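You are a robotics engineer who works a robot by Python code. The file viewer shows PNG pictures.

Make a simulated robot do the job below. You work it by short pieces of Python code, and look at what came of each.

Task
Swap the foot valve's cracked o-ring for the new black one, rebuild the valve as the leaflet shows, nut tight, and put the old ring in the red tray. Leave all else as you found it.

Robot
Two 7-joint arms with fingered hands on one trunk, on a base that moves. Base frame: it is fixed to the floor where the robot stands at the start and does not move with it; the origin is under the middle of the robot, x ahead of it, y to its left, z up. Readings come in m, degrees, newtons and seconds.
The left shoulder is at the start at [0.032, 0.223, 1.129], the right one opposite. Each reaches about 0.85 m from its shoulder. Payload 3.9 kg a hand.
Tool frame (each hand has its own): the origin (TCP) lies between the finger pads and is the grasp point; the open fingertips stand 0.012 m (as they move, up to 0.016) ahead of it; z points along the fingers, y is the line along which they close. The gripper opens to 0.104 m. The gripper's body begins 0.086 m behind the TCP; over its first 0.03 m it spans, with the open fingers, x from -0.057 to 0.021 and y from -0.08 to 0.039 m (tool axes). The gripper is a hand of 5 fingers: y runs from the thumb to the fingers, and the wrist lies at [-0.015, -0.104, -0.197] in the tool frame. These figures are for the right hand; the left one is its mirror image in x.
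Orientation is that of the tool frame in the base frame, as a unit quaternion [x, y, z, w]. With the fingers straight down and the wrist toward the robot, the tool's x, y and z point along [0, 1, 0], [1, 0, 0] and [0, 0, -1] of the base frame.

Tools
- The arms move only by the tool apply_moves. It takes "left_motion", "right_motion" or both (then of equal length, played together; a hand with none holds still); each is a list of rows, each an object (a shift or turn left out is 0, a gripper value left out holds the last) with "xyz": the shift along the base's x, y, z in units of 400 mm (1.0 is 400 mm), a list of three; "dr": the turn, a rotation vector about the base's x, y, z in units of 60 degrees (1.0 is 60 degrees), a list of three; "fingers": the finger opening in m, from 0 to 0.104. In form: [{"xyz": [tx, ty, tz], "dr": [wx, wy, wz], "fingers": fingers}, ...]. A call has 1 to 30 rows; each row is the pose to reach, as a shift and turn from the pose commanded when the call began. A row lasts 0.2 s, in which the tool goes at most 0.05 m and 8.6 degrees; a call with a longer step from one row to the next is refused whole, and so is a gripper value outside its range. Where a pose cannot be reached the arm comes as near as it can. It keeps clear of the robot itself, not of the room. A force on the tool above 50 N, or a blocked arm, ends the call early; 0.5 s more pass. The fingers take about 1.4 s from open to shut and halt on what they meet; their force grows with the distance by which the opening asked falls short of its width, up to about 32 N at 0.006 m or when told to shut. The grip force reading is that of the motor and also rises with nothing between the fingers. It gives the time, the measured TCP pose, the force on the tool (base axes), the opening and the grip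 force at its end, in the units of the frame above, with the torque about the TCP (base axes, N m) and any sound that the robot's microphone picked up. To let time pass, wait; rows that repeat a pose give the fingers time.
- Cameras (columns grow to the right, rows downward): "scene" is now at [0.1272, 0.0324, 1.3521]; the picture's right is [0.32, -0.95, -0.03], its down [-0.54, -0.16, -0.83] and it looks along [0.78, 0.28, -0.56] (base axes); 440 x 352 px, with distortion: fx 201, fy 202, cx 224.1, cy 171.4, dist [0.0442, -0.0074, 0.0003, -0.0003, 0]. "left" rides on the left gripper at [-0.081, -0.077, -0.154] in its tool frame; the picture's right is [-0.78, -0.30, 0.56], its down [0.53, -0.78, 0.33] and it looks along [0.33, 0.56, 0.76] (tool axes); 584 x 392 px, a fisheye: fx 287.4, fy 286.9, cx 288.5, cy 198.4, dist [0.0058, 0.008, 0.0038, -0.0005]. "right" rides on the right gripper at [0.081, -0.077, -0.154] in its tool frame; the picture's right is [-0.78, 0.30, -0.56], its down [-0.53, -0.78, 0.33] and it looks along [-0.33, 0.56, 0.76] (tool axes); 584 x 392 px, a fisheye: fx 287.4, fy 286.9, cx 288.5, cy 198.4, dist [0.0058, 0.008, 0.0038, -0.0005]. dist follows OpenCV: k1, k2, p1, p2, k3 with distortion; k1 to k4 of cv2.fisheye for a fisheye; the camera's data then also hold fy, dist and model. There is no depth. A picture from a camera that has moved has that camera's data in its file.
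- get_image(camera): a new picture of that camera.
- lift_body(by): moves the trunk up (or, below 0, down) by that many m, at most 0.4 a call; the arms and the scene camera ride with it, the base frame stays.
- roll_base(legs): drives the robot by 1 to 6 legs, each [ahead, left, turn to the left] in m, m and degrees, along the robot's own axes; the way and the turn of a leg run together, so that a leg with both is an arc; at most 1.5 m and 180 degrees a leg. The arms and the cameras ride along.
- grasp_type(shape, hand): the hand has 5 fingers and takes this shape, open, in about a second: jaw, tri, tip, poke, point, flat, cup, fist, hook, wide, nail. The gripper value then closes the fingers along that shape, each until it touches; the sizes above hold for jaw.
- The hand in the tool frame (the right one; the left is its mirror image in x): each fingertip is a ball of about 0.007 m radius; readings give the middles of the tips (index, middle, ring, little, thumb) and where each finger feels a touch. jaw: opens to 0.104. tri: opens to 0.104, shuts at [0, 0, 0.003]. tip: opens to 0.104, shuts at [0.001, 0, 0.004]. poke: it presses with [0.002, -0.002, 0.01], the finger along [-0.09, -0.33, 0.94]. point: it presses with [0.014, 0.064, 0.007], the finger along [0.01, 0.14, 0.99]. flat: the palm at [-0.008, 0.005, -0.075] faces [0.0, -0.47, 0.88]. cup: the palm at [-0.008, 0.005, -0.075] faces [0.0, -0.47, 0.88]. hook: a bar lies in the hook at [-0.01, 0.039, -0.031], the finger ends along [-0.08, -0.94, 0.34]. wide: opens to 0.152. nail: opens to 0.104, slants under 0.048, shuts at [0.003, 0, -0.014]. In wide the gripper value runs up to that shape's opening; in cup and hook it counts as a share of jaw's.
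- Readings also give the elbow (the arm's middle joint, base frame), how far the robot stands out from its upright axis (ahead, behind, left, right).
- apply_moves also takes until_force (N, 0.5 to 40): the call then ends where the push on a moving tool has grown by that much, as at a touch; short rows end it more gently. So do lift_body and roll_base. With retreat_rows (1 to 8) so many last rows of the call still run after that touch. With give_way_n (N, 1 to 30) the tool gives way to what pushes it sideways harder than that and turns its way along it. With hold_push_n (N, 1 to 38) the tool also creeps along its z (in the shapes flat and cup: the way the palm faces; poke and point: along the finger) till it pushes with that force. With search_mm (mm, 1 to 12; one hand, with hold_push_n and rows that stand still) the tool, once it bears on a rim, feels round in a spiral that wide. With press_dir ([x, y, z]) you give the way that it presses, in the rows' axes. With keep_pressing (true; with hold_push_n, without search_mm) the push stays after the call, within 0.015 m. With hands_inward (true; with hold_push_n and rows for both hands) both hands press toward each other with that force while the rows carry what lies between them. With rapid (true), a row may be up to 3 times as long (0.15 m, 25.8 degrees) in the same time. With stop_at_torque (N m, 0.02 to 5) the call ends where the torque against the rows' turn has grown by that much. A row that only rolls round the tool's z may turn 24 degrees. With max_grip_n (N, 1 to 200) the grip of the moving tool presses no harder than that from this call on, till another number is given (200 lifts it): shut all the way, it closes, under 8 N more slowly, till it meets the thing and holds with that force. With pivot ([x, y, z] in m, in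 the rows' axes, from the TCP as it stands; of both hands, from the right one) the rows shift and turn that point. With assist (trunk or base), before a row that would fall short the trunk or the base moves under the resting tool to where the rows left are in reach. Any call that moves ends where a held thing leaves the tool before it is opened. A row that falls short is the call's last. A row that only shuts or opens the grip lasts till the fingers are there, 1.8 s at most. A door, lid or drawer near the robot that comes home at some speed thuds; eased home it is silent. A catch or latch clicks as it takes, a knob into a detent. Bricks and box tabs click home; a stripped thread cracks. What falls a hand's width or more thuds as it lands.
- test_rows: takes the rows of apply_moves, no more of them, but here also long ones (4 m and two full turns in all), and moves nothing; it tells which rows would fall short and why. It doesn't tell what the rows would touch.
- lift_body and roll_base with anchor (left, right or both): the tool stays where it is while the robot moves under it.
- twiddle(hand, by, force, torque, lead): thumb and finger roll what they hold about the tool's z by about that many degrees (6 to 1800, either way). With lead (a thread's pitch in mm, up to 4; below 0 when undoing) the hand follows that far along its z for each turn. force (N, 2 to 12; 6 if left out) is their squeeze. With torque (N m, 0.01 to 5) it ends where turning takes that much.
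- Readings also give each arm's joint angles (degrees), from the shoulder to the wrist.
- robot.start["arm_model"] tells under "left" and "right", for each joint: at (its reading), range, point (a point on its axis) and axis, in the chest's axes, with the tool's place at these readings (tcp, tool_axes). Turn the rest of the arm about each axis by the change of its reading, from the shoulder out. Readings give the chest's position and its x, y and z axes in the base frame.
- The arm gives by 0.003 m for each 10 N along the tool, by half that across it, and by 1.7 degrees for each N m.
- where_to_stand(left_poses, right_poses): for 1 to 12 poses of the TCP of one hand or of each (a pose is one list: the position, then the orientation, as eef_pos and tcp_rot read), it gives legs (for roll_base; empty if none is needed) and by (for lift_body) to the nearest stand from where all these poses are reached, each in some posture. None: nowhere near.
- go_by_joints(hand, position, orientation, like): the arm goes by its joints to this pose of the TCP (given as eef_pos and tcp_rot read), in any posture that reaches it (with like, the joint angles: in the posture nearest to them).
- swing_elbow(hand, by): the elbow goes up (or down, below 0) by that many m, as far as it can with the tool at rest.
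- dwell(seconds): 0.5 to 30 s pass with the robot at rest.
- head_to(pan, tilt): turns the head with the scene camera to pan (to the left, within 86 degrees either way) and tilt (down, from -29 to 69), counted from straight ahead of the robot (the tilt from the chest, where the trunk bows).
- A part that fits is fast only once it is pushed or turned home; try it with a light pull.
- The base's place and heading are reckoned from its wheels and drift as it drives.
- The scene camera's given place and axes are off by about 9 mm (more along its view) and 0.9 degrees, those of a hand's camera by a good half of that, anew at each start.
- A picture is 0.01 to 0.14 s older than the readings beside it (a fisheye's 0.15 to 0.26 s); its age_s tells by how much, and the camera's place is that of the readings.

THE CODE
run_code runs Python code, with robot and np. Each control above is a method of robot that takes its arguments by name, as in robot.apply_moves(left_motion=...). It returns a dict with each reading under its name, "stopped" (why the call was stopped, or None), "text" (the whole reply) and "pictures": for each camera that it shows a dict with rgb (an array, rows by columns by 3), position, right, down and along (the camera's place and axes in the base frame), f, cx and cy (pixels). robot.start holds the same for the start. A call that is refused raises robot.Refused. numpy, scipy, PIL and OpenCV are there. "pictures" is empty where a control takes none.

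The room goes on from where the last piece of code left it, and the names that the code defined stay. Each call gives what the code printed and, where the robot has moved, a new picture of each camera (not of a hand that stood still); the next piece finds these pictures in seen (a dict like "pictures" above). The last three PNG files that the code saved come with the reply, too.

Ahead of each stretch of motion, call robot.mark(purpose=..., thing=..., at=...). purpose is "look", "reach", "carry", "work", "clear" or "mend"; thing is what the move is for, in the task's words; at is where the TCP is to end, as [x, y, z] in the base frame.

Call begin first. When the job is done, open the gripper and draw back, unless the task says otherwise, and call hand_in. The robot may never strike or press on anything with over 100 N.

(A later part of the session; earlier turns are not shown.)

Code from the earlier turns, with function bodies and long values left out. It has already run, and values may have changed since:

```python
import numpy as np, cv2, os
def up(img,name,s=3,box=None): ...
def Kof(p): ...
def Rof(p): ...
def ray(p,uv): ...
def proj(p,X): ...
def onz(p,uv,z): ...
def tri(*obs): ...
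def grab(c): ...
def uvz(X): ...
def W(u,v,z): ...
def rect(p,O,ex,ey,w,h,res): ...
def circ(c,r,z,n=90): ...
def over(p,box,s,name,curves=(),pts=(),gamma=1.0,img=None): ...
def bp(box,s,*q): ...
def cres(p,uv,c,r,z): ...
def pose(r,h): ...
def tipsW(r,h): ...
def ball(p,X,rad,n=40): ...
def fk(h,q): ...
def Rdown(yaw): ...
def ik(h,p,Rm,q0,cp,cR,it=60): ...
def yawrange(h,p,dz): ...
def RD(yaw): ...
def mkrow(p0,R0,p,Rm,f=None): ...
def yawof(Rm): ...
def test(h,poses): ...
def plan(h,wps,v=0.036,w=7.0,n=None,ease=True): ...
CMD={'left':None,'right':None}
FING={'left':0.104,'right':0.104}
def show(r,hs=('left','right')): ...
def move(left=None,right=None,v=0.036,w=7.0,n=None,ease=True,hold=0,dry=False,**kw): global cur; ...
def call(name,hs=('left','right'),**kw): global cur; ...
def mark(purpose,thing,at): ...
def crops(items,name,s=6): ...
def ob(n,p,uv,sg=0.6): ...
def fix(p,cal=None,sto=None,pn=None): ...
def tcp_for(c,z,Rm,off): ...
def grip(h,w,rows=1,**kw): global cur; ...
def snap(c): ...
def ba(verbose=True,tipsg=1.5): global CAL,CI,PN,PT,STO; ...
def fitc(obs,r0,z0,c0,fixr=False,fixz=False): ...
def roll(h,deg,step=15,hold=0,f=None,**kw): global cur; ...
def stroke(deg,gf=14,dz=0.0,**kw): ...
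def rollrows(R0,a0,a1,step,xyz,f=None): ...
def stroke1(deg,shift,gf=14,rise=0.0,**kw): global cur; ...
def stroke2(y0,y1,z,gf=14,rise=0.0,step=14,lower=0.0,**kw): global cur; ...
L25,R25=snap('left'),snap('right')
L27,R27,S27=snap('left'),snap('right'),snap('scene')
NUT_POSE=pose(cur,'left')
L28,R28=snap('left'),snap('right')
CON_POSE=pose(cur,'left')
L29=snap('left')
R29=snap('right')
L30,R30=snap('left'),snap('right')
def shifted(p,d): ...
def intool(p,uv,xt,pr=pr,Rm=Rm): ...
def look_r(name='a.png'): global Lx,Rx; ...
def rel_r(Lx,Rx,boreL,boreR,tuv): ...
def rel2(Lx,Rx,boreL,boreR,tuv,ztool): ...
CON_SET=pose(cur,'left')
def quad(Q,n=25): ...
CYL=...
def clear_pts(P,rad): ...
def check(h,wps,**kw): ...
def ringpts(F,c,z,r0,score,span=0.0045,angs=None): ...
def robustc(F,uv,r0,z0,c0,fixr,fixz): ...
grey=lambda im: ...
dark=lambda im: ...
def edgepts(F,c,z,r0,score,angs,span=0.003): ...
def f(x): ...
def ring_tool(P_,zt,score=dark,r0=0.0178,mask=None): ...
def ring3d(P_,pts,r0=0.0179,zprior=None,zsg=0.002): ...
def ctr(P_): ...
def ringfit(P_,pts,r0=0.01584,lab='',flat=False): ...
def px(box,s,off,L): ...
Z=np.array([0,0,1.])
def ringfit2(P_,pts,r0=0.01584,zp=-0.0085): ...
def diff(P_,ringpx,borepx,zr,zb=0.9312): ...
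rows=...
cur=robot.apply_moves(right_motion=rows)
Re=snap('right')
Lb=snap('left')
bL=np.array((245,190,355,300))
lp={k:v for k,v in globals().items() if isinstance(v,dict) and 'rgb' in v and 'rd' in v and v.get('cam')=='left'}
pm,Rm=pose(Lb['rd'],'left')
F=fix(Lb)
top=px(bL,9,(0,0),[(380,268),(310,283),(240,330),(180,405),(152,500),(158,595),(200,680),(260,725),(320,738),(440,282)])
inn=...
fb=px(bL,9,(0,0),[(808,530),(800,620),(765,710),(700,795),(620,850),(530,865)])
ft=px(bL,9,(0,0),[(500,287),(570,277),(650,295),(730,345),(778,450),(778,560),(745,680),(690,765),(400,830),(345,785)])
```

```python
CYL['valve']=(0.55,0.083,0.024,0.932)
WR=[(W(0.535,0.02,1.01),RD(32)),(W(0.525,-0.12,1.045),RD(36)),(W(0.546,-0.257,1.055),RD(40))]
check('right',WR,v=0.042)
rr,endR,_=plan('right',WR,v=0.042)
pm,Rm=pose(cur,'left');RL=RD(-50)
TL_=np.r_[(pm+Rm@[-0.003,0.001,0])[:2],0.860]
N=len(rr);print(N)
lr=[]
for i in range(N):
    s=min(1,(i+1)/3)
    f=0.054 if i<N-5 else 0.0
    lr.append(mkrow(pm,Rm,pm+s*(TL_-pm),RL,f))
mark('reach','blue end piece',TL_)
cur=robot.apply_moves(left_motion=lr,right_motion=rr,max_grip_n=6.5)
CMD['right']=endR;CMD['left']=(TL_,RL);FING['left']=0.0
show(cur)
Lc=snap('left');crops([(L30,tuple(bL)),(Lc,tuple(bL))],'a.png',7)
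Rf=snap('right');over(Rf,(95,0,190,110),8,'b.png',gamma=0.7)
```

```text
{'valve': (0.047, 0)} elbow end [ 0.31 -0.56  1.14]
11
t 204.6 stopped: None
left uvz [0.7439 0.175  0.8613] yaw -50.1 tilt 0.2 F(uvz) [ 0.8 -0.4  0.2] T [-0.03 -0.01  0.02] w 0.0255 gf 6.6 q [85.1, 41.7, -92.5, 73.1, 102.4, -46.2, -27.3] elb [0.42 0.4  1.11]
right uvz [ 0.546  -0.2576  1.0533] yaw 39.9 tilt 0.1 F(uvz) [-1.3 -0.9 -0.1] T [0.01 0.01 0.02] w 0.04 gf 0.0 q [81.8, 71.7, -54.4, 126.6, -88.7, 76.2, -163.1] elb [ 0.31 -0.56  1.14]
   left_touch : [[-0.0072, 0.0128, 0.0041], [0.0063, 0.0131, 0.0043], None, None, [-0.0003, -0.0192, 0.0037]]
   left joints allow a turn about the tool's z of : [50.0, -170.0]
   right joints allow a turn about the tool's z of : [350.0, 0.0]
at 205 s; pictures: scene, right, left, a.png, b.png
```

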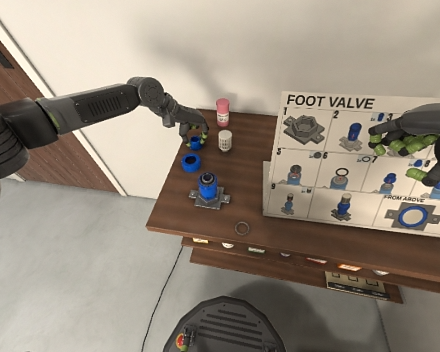

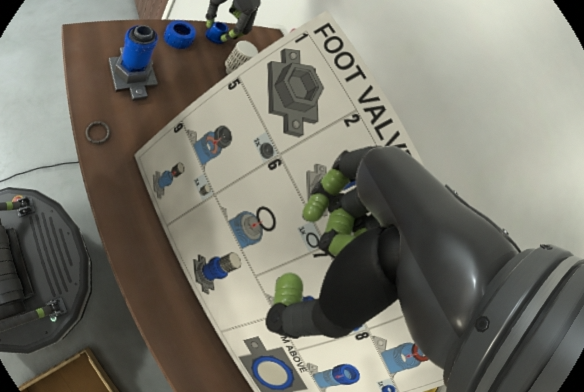

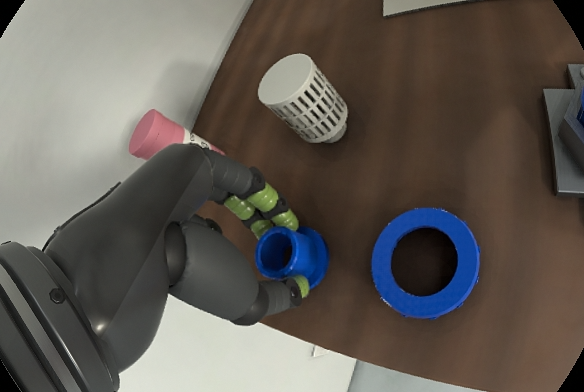

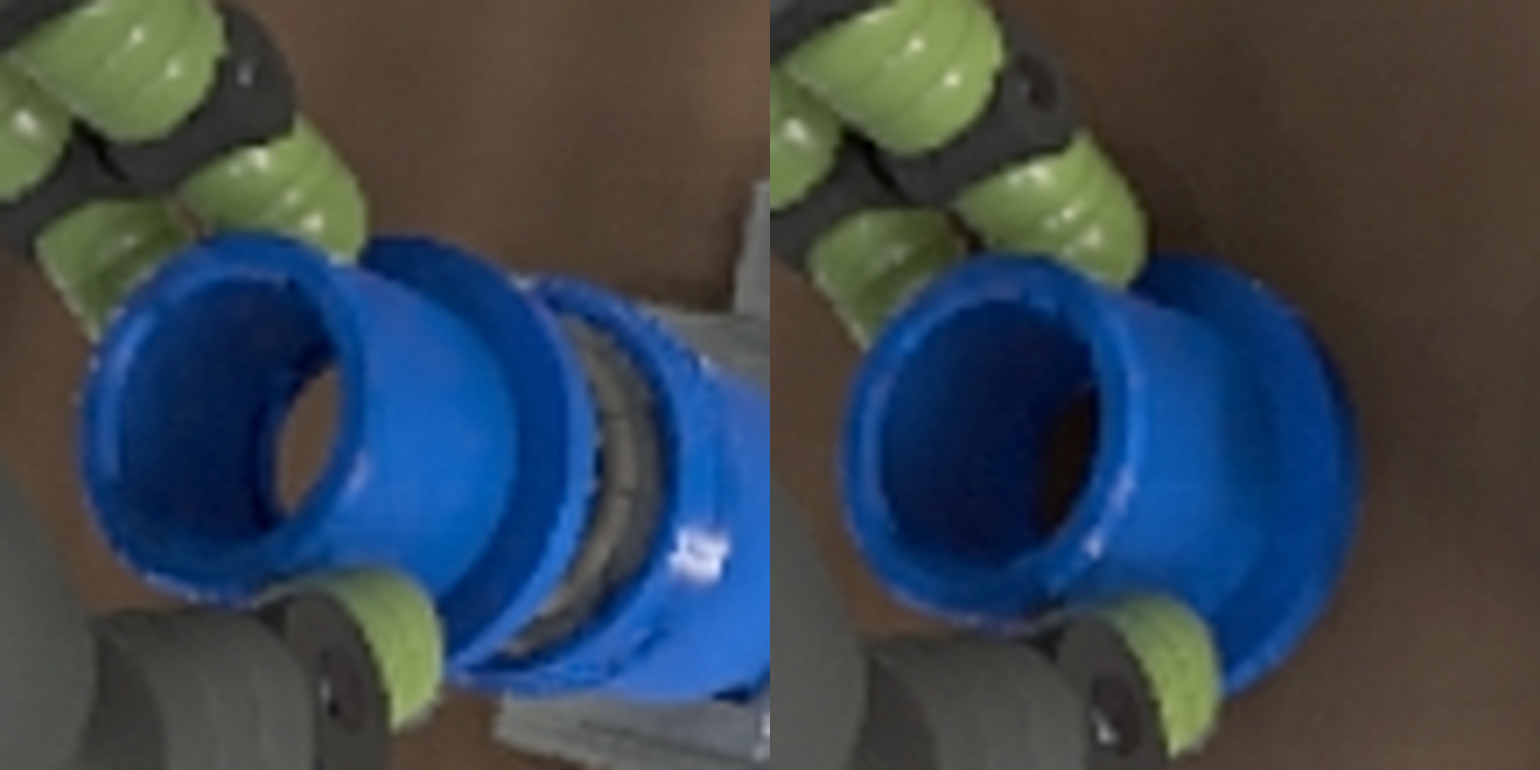

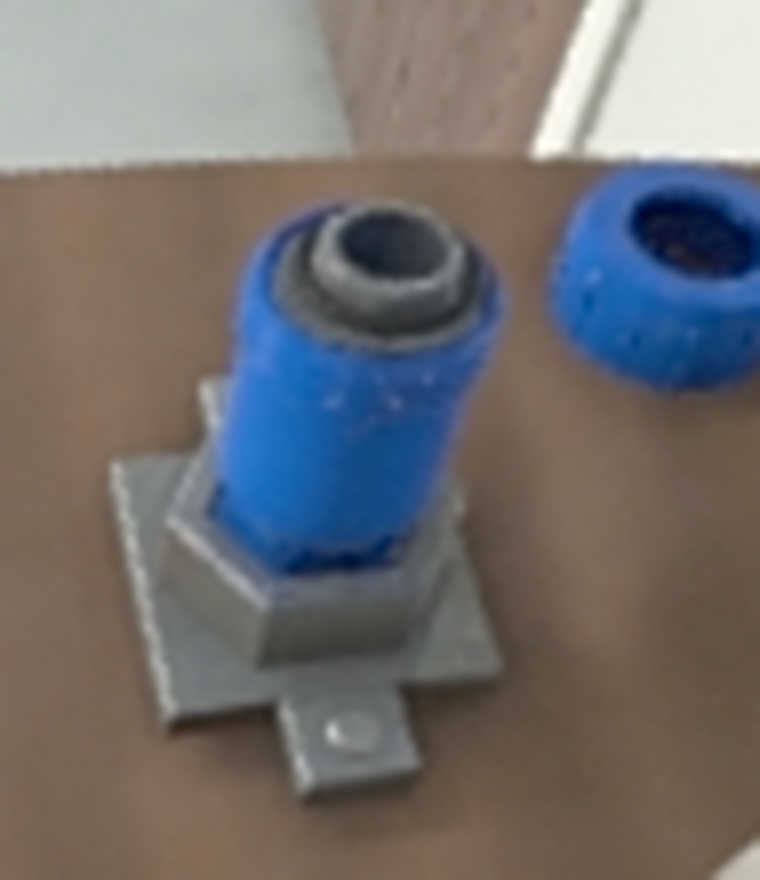

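```python
p0,R0=CMD['left']
T=W(0.5487,0.0850,0.971)-RL@np.array([0.001,-0.0018,0])
WL=[(p0+[0,0,0.03],RL),(W(0.70,0.155,0.955),RL),(W(0.60,0.108,0.985),RL),(T,RL)]
check('left',WL,v=0.03)
mark('carry','blue end piece',np.r_[T[:2],0.950])
move(left=WL,v=0.03,hold=2)
Ld=snap('left');bM=(250,200,390,310);crops([(L30,bM),(Ld,bM)],'a.png',5)
Rg=snap('right');crops([(R30,(105,0,185,90)),(Rg,(105,0,185,90))],'b.png',8)
```

```text
{'valve': (0.045, 10), 'strainer': (0.036, 0), 'nut': (0.043, 0), 'con': (0.014, 0)} elbow end [0.37 0.45 1.18]
t 207.5 stopped: None
left uvz [0.5489 0.0841 0.9716] yaw -50.1 tilt 0.3 F(uvz) [-0.2  0.1  0.5] T [ 0.04 -0.03  0.03] w 0.0247 gf 6.2 q [100.5, 54.5, -94.2, 125.5, 80.3, -54.5, 24.0] elb [0.37 0.45 1.17]
   left_mean force : [0.0, -0.27, -0.25]
   left_touch : [[-0.0065, 0.0128, 0.0059], [0.0069, 0.013, 0.0034], None, None, [0.0004, -0.0184, 0.0031]]
   right_mean force : [-0.03, -0.24, -0.19]
   left joints allow a turn about the tool's z of : [190.0, -140.0]
at 207 s; pictures: scene, left, a.png, b.png
```

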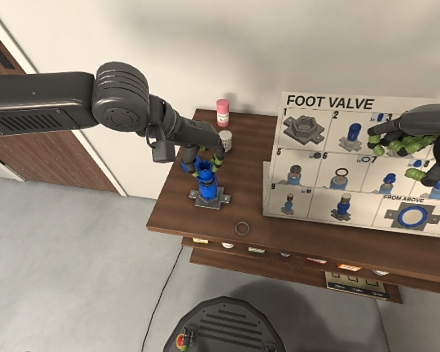

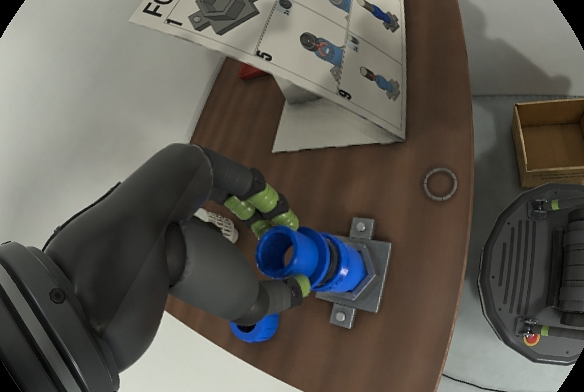

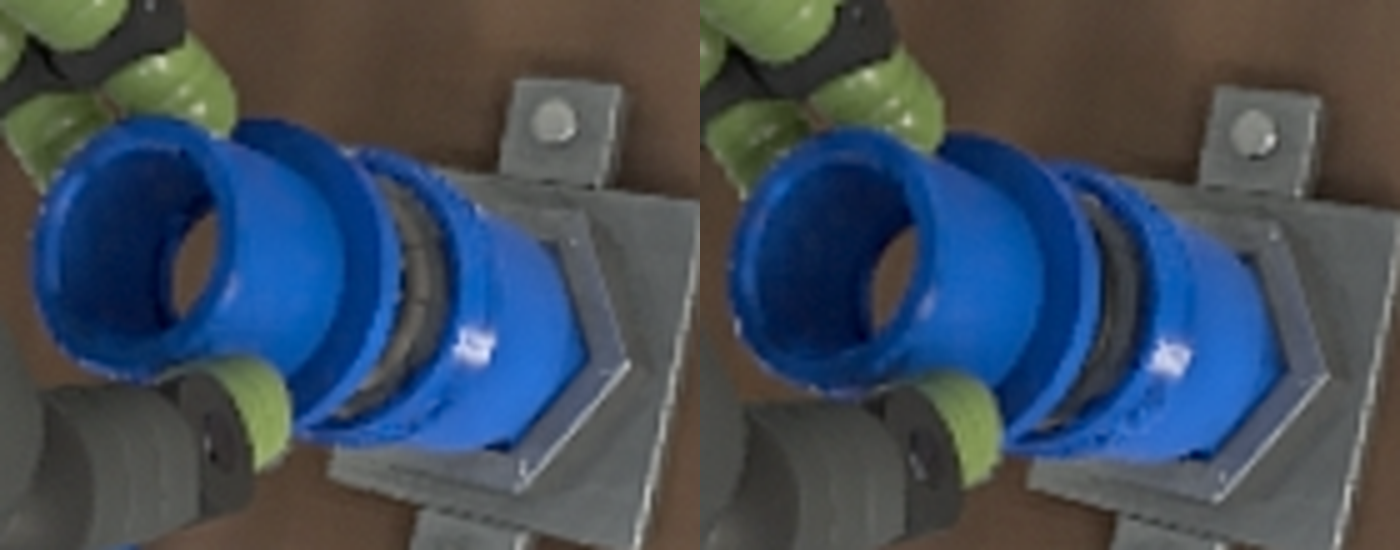

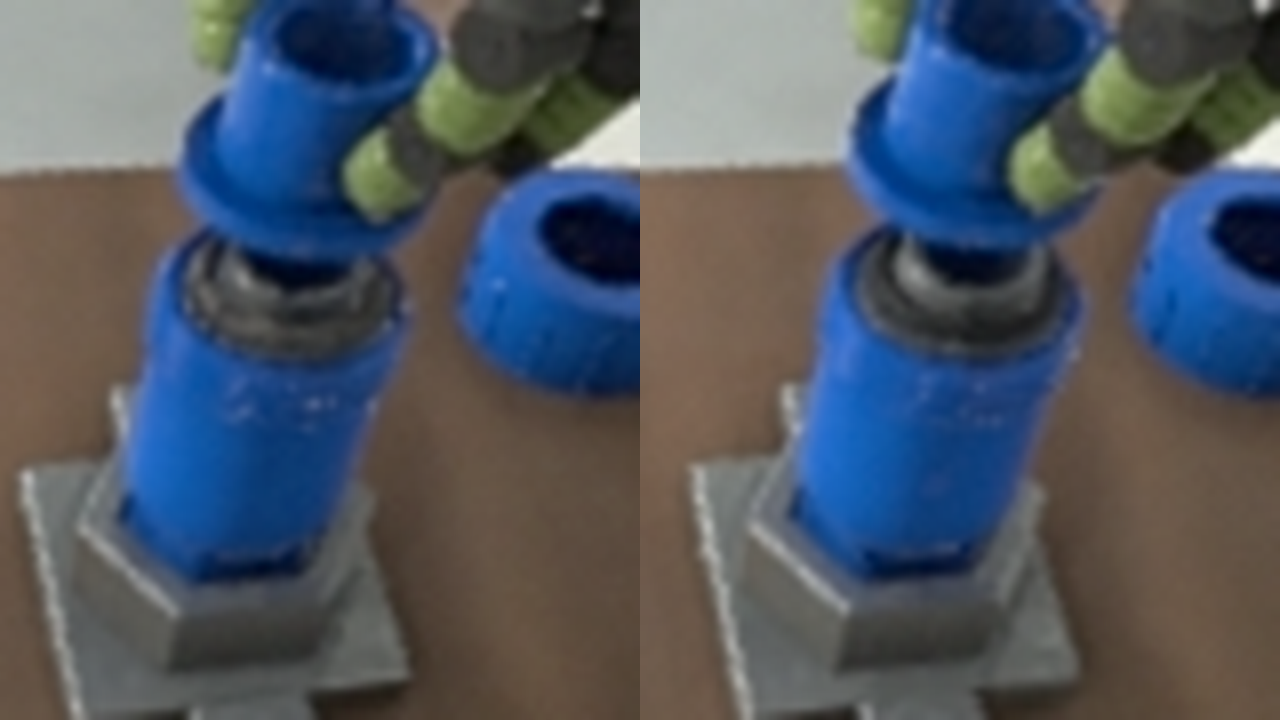

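```python
p0,R0=CMD['left']
T2=p0+W(0.0006,0,0)
move(left=[(np.r_[T2[:2],0.962],RL),(np.r_[T2[:2],0.943],RL)],v=0.003,ease=False,until_force=2.5)
Le=snap('left');crops([(L29,bM),(Le,bM)],'a.png',5)
Rh=snap('right');crops([(R29,(105,0,185,90)),(Rh,(105,0,185,90))],'b.png',8)
```

```text
t 209.7 stopped: stopped in row 9 (left hand): the force on the tool changed by as much as was asked; the commanded pose now lies on the row's line, as far along as the tool got
left uvz [0.5492 0.0819 0.9528] yaw -50.1 tilt 0.2 F(uvz) [0.1 0.2 1.3] T [-0.02 -0.03 -0.03] w 0.0249 gf 7.0 q [99.3, 54.2, -96.5, 125.6, 77.2, -52.3, 25.0] elb [0.37 0.45 1.17]
   left_touch : [[-0.0074, 0.0133, 0.0051], [0.0071, 0.0131, 0.0036], None, None, [0.0003, -0.0188, 0.0028]]
   left joints allow a turn about the tool's z of : [200.0, -140.0]
   stopped in row 9 (left hand) : the force on the tool changed by as much as was asked; the commanded pose now lies on the row's line, as far along as the tool got
at 210 s; pictures: scene, left, a.png, b.png
```

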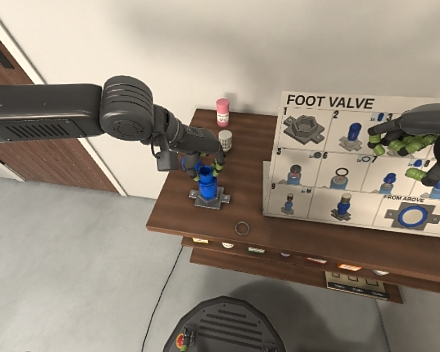

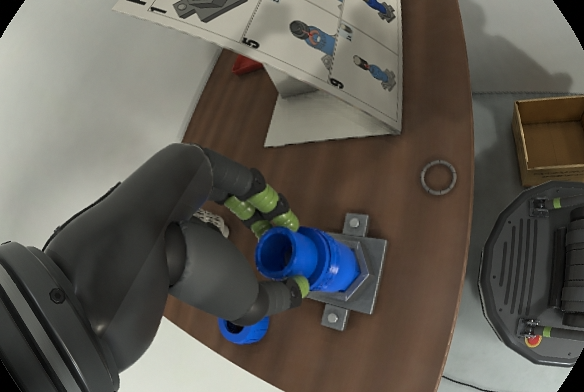

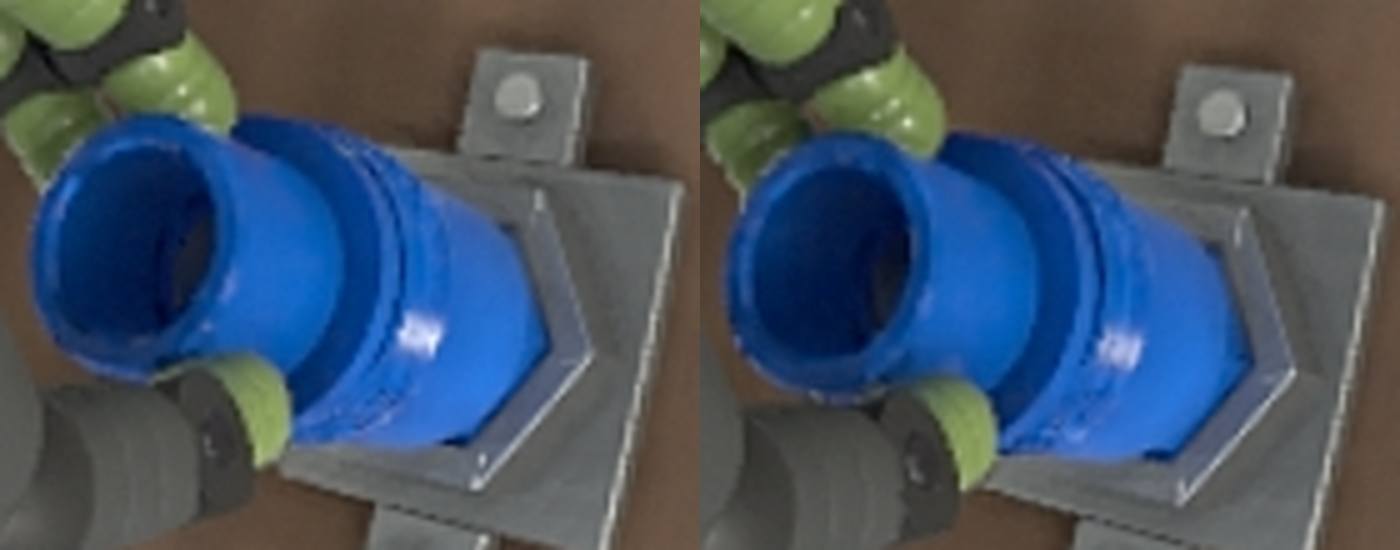

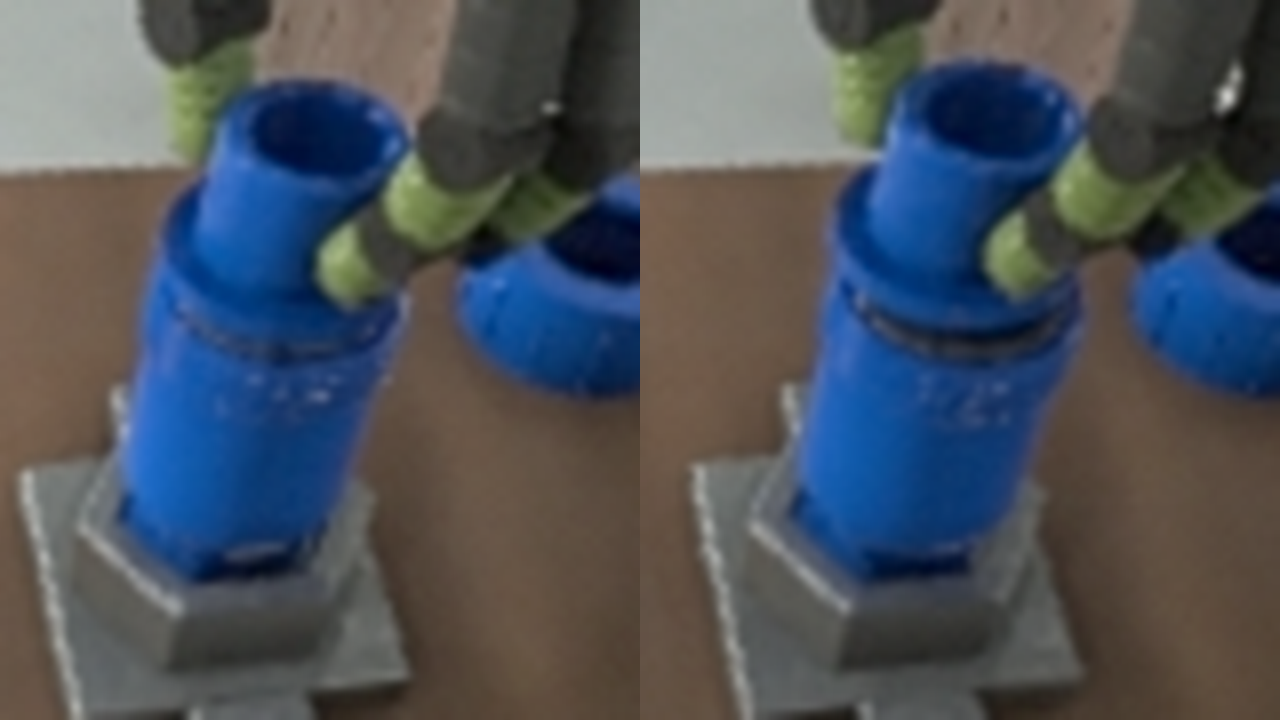

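```python
cur=robot.apply_moves(left_motion=[{}]*5,hold_push_n=4);CMD['left']=None
show(cur,('left',))
Le=snap('left');crops([(L29,bM),(Le,bM)],'a.png',5)
Rh=snap('right');crops([(R29,(105,0,185,90)),(Rh,(105,0,185,90))],'b.png',8)
```

```text
t 211.0 stopped: None
left uvz [0.5493 0.0817 0.9514] yaw -50.1 tilt 0.2 F(uvz) [-1.   0.4  2.8] T [-0.05 -0.03  0.03] w 0.0252 gf 6.6 q [99.1, 54.2, -96.5, 125.6, 76.9, -52.1, 25.1] elb [0.37 0.45 1.17]
   left_mean force : [-0.02, 0.09, 2.9]
   left_touch : [[-0.0075, 0.0133, 0.0044], [0.0068, 0.0127, 0.0043], None, None, [-0.0006, -0.021, 0.003]]
   right_mean force : [0.09, 0.08, -0.01]
   left joints allow a turn about the tool's z of : [200.0, -140.0]
at 211 s; pictures: scene, a.png, b.png
```

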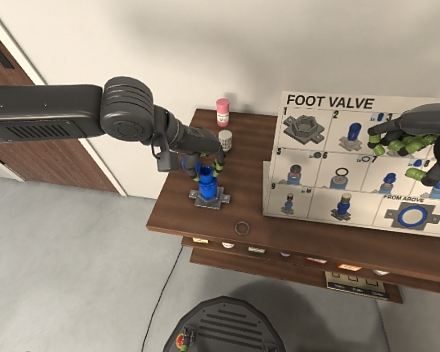

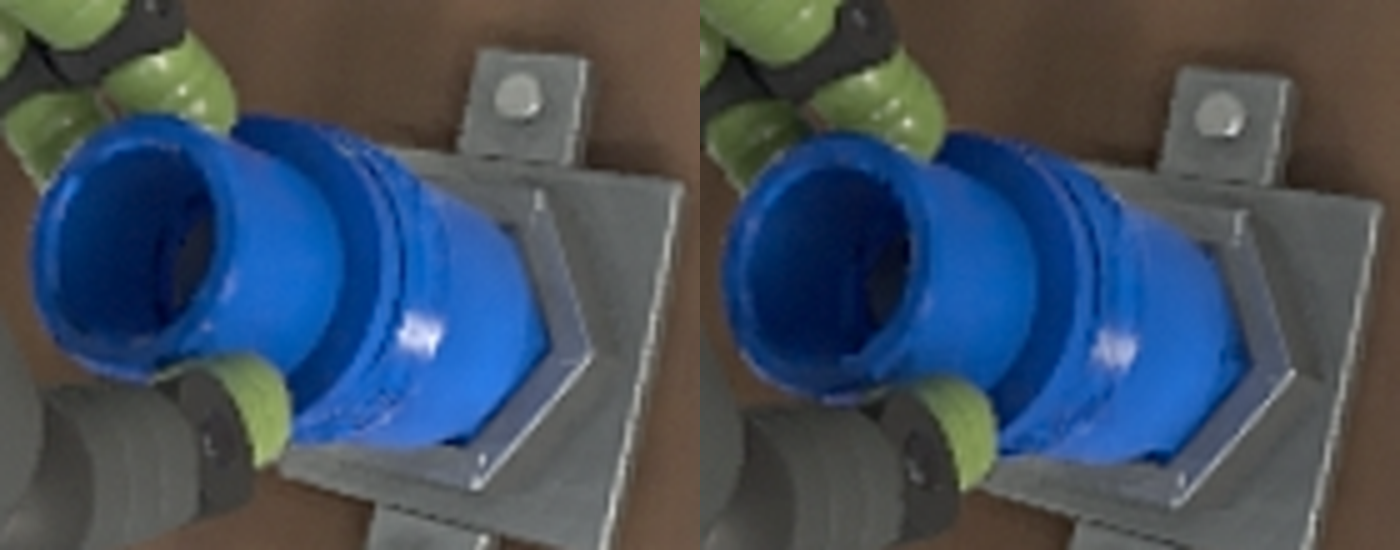

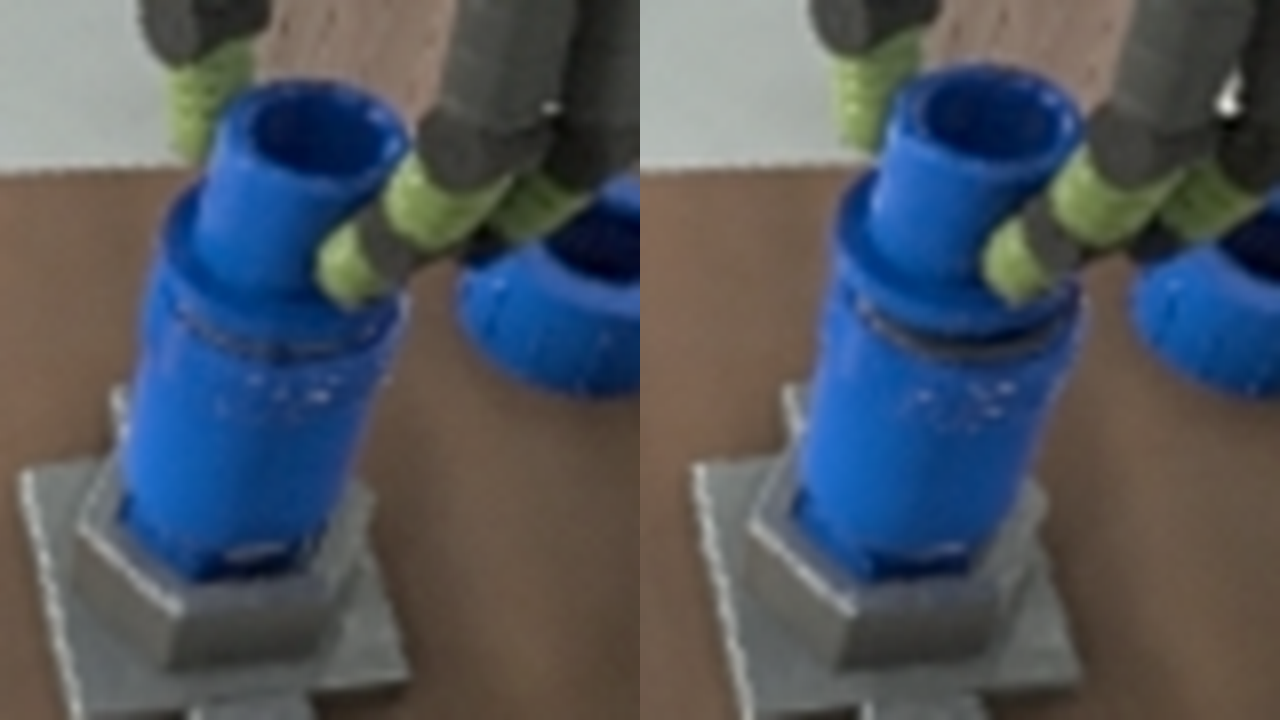

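```python
CMD['left']=None
pm,Rm=pose(cur,'left');dsh=W(0.0014,-0.0006,0)
rows=[dict(xyz=(v_/0.4).tolist()) for v_ in (0.002*Z,0.003*Z+dsh)]
cur=robot.apply_moves(left_motion=rows)
rows=[dict(xyz=[0,0,-0.0015*k/0.4]) for k in range(1,7)]
cur=robot.apply_moves(left_motion=rows,until_force=3.0)
show(cur,('left',))
Le=snap('left');crops([(L29,bM),(Le,bM)],'a.png',5)
Rh=snap('right');crops([(R29,(105,0,185,90)),(Rh,(105,0,185,90))],'b.png',8)
```

```text
t 213.5 stopped: stopped in row 6 (left hand): the force on the tool changed by as much as was asked; the commanded pose now lies on the row's line, as far along as the tool got
left uvz [0.5507 0.0823 0.9495] yaw -50.1 tilt 0.2 F(uvz) [ 0.9 -0.8  1.7] T [-0.05  0.04 -0.02] w 0.0257 gf 6.3 q [98.6, 54.0, -96.5, 125.4, 76.5, -52.0, 25.1] elb [0.37 0.45 1.17]
   left_touch : [[-0.0068, 0.0134, 0.0047], [0.0064, 0.0126, 0.0044], None, None, [0.0001, -0.0189, 0.0029]]
   left joints allow a turn about the tool's z of : [200.0, -140.0]
   stopped in row 6 (left hand) : the force on the tool changed by as much as was asked; the commanded pose now lies on the row's line, as far along as the tool got
at 213 s; pictures: scene, left, a.png, b.png
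```

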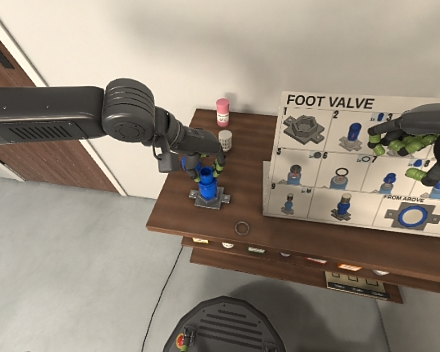

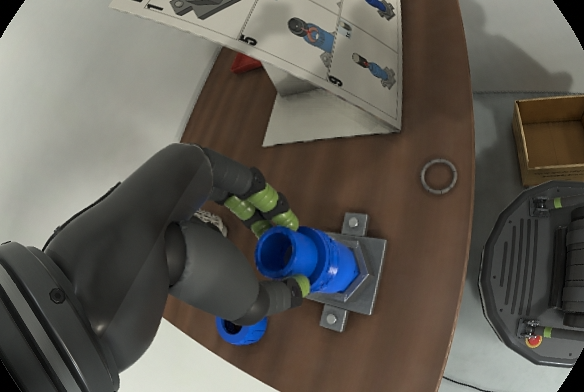

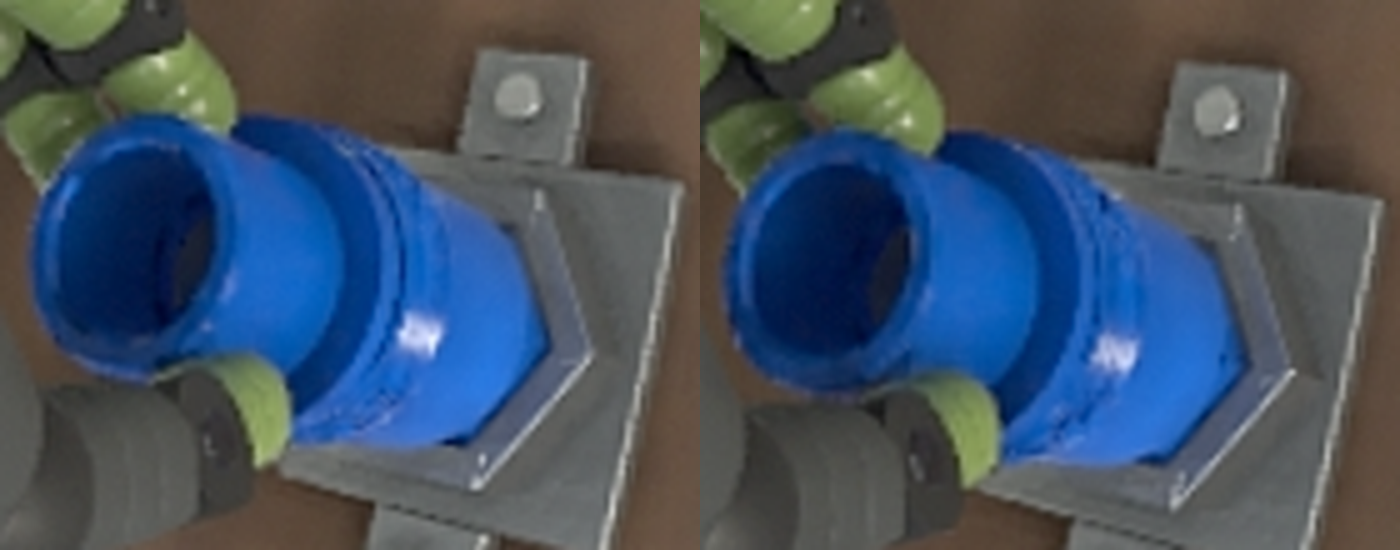

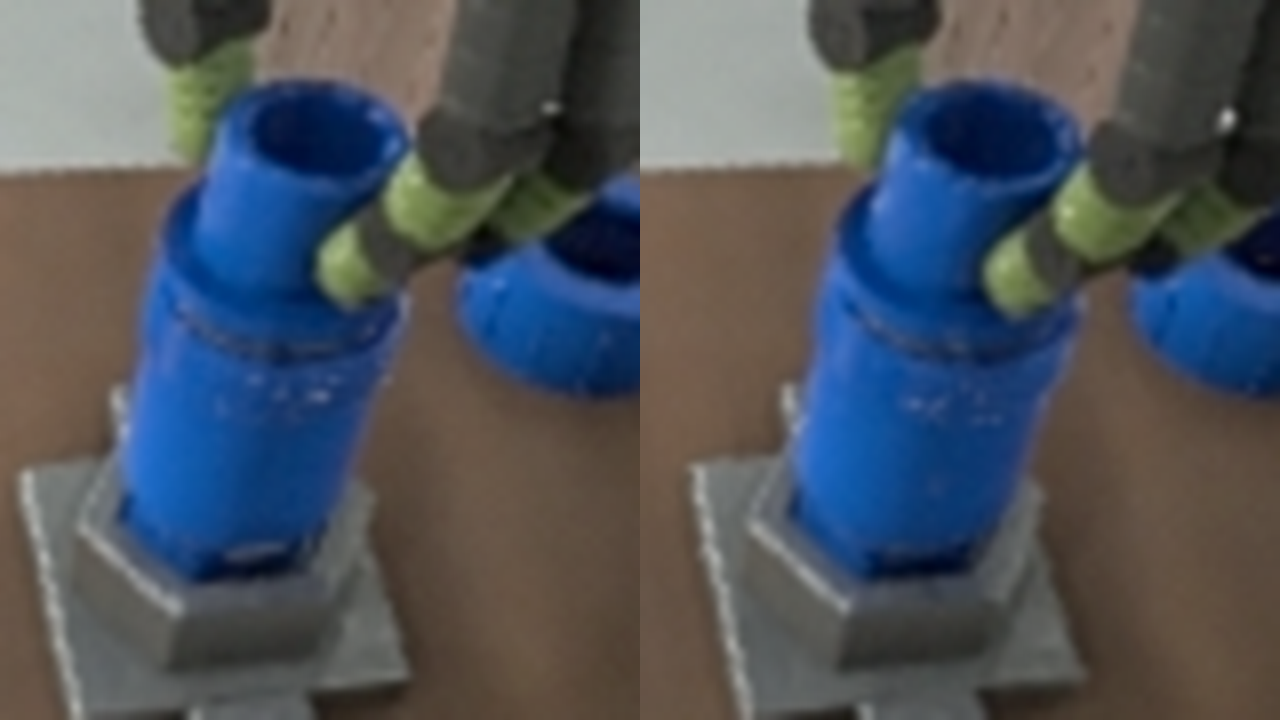

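```python
CYL['valve']=(0.55,0.083,0.024,0.956);CYL.pop('con',None)
pm,Rm=pose(cur,'left');CMD['left']=None
mark('clear','blue end piece',pm+[0,0,0.03])
rows=[dict(xyz=[0,0,0.0005/0.4],fingers=0.05),dict(xyz=[0,0,0.0005/0.4],fingers=0.05)]
cur=robot.apply_moves(left_motion=[dict(fingers=0.05)]);FING['left']=0.05
WL=[(pm+[0,0,0.028],RL,0.058),(W(0.61,0.13,0.975),RL,0.074),(W(0.6571,0.1643,0.895),RL,0.074)]
check('left',WL,v=0.03)
mark('reach','nut',NUT_POSE[0])
move(left=WL,v=0.03,hold=2)
Lf=snap('left');bN=np.array((250,185,390,325));over(Lf,tuple(bN),7,'a.png',gamma=0.7)
Ri=snap('right');crops([(R28,(105,0,185,90)),(Ri,(105,0,185,90))],'b.png',8)
```

```text
{'valve': (0.023, 0), 'strainer': (0.044, 7), 'nut': (0.031, 7)} elbow end [0.37 0.45 1.14]
t 217.3 stopped: None
left uvz [0.6575 0.1625 0.8933] yaw -50.1 tilt 0.3 F(uvz) [ 0.7  0.1 -0.1] T [-0.01  0.03  0.01] w 0.0766 gf 0.1 q [88.9, 53.6, -94.6, 98.8, 91.4, -45.8, -8.4] elb [0.37 0.44 1.13]
   left_mean force : [-0.1, -0.03, -0.18]
   right_mean force : [-0.02, 0.08, -0.04]
   left joints allow a turn about the tool's z of : [160.0, -170.0]
at 217 s; pictures: scene, left, a.png, b.png
```

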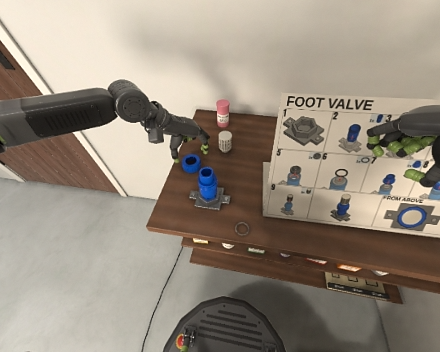

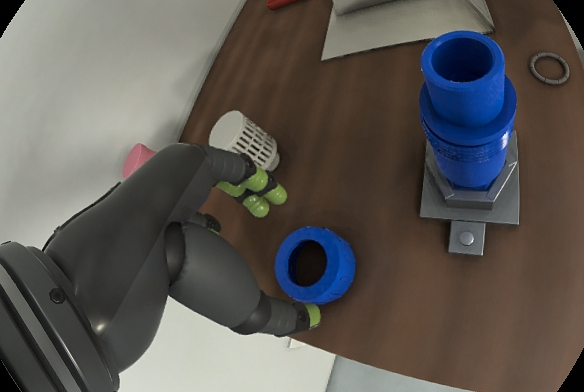

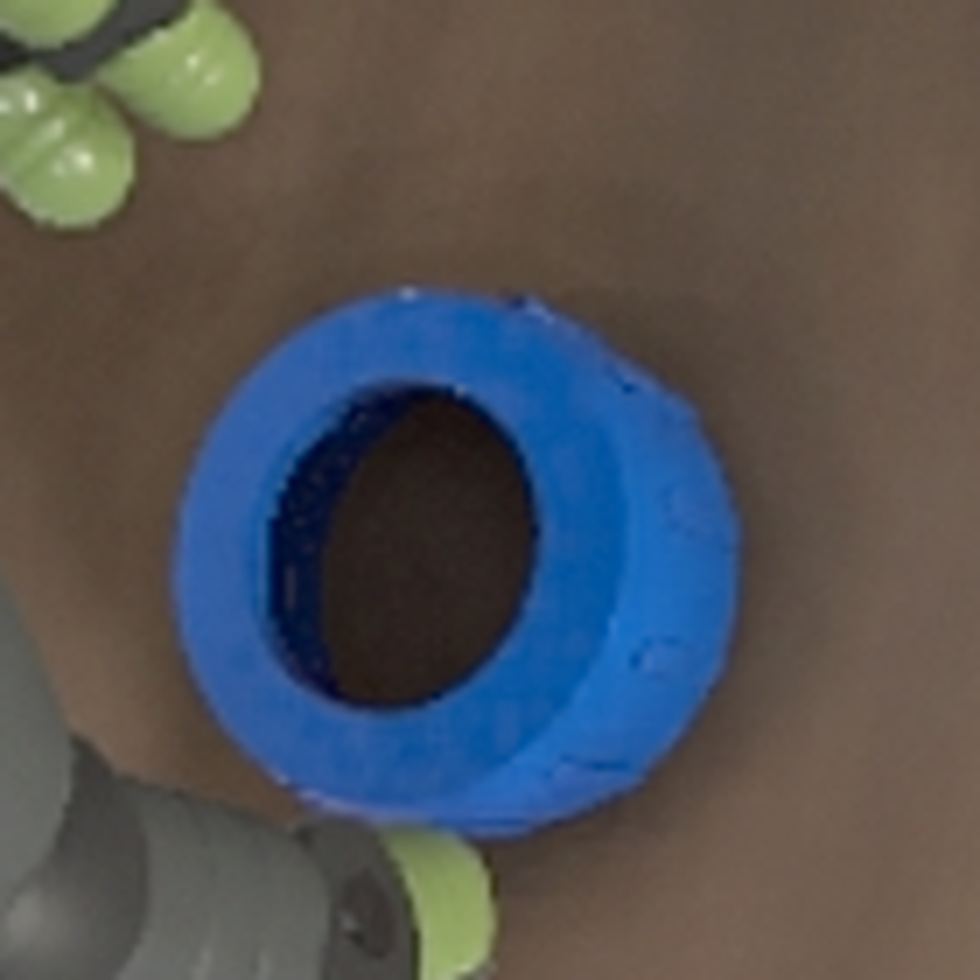

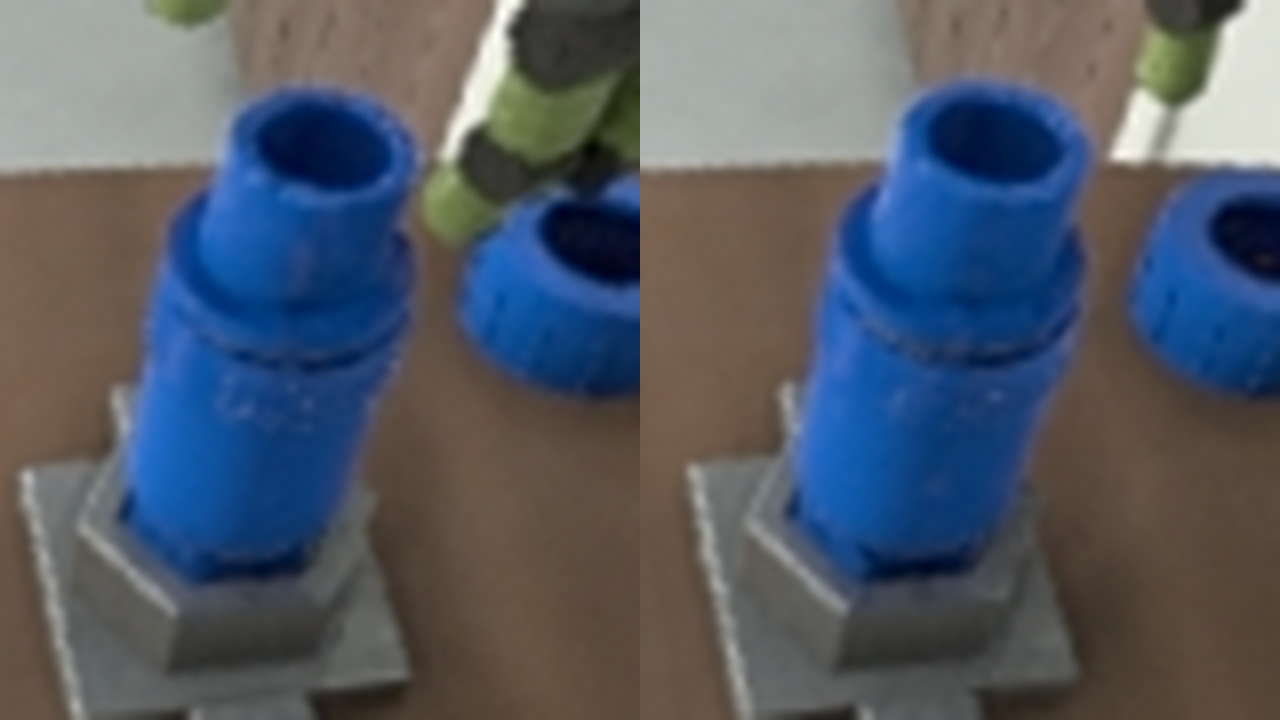

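```python
pm,Rm=pose(Lf['rd'],'left');F=fix(Lf)
hole=px(bN,7,(0,0),[(420,380),(360,392),(305,435),(265,510),(255,590),(280,665),(335,708),(400,712),(465,680),(520,610),(540,530),(525,450),(480,398)])
outer=px(bN,7,(0,0),[(430,290),(340,305),(255,365),(195,460),(173,570),(190,670),(245,755),(310,800),(630,520),(615,620),(565,715),(490,780)])
for nm,q,r in(('hole',hole,0.018),('outer',outer,0.029)):
    for z in (0.862,0.865):
        x=fitc([(F,q)],r,z,pm,False,True);print('   ',nm,(Rm.T@(np.r_[x[:2],z]-pm)).round(4))
crops([(L27,(410,0,540,170)),(Lf,(405,20,535,190))],'a.png',6)
crops([(L27,(235,195,375,335)),(L25,(235,195,375,335))],'b.png',5)
```

```text
circle uv [0.6553 0.1663] r 0.0177 z 0.8620 rms 0.0004
    hole [ 0.0007 -0.0042  0.0313]
circle uv [0.6534 0.1663] r 0.0174 z 0.8650 rms 0.0004
    hole [-0.0007 -0.0055  0.0283]
circle uv [0.6558 0.1664] r 0.0281 z 0.8620 rms 0.0001
    outer [ 0.0012 -0.004   0.0313]
circle uv [0.6539 0.1664] r 0.0276 z 0.8650 rms 0.0001
    outer [-0.0002 -0.0052  0.0283]
at 217 s; pictures: a.png, b.png
```

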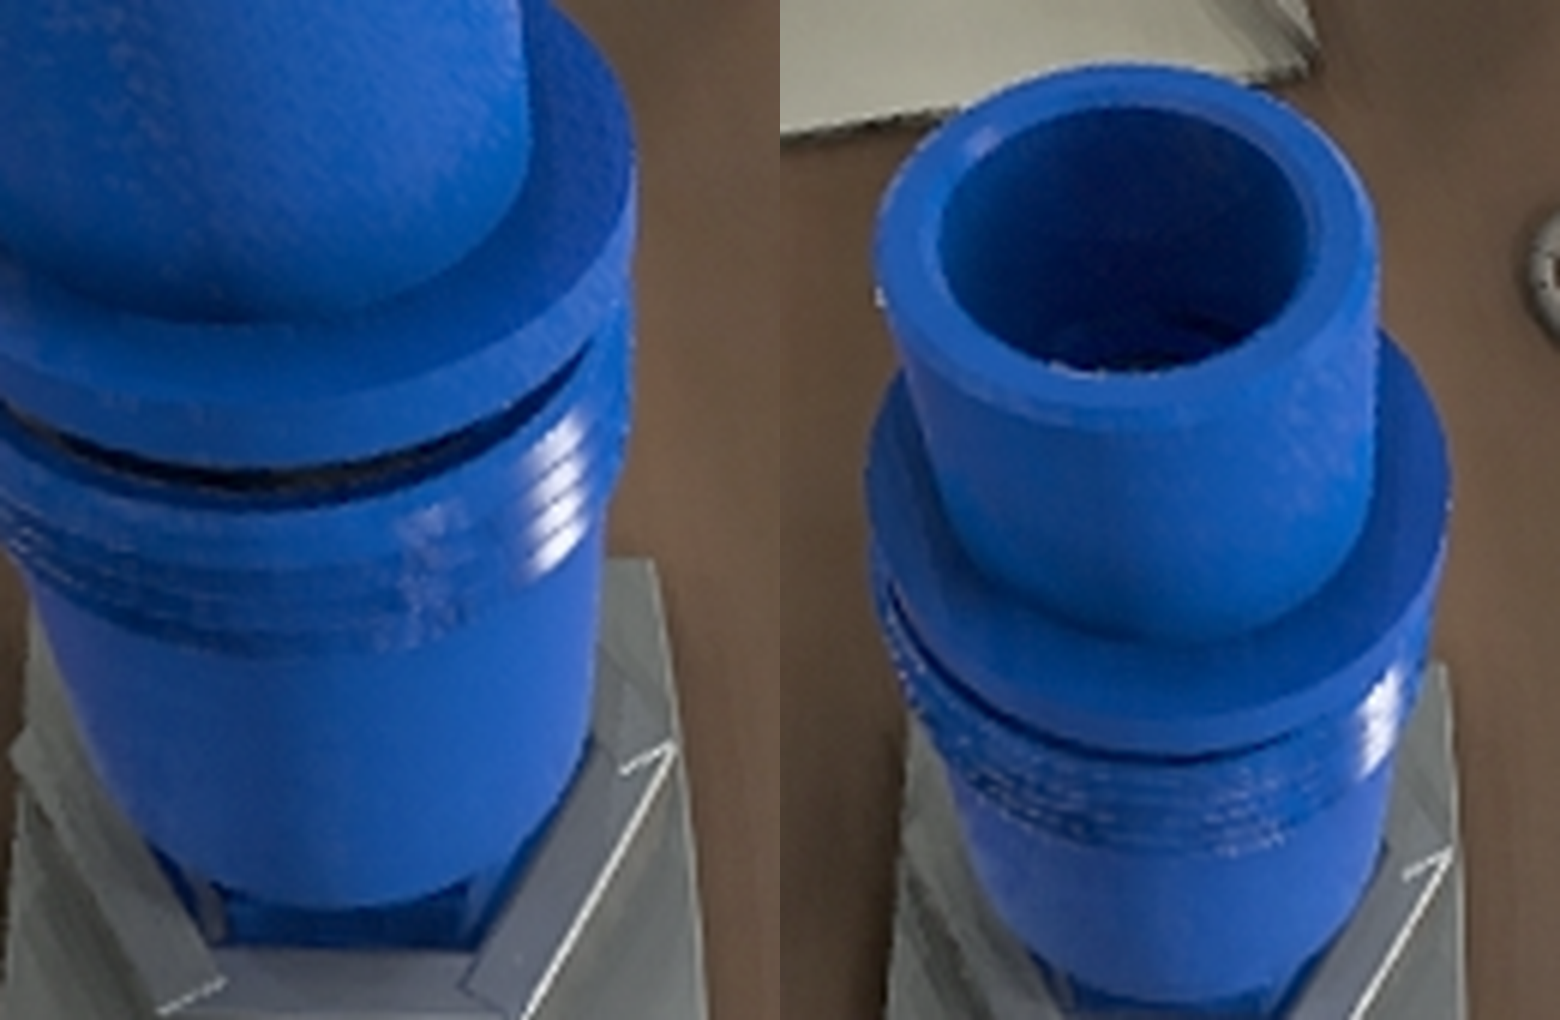

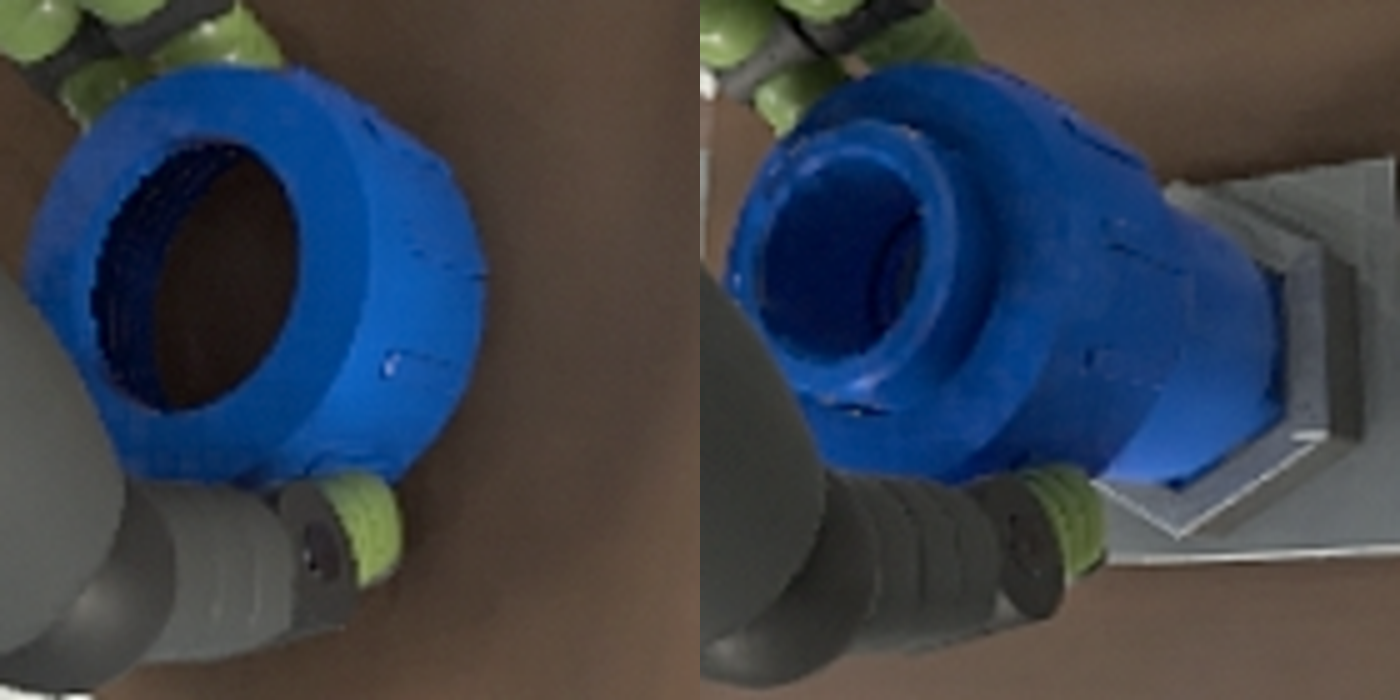

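```python
TN=W(0.6568,0.1648,0.8527)
move(left=[(TN,RL)],v=0.014,until_force=6) if False else move(left=[(TN,RL)],v=0.014)
grip('left',0.04,2,max_grip_n=14)
Lg2=snap('left');crops([(L27,(235,195,375,335)),(Lg2,(235,195,375,335))],'b.png',5)
```

```text
t 218.7 stopped: None
left uvz [0.6571 0.1635 0.8521] yaw -50.1 tilt 0.3 F(uvz) [0.  0.3 3.2] T [-0.06 -0.1   0.04] w 0.0761 gf 0.0 q [86.1, 52.9, -97.6, 97.3, 89.6, -40.4, -9.3] elb [0.38 0.44 1.12]
   left_touch : [None, [0.0109, 0.0437, 0.0115], None, None, None]
   left joints allow a turn about the tool's z of : [150.0, -170.0]
t 219.8 stopped: None
left uvz [0.6569 0.1636 0.8519] yaw -50.1 tilt 0.1 F(uvz) [-0.7 -0.9  3.7] T [0.01 0.06 0.03] w 0.0507 gf 13.6 q [86.1, 52.9, -97.6, 97.3, 89.6, -40.5, -9.3] elb [0.38 0.44 1.12]
   left_mean force : [-0.19, 0.0, 3.61]
   left_touch : [[-0.0091, 0.0286, 0.0073], [0.0065, 0.0251, 0.0038], None, None, [-0.001, -0.032, 0.0058]]
   right_mean force : [0.21, 0.13, -0.03]
   left joints allow a turn about the tool's z of : [150.0, -170.0]
at 220 s; pictures: scene, left, b.png
```

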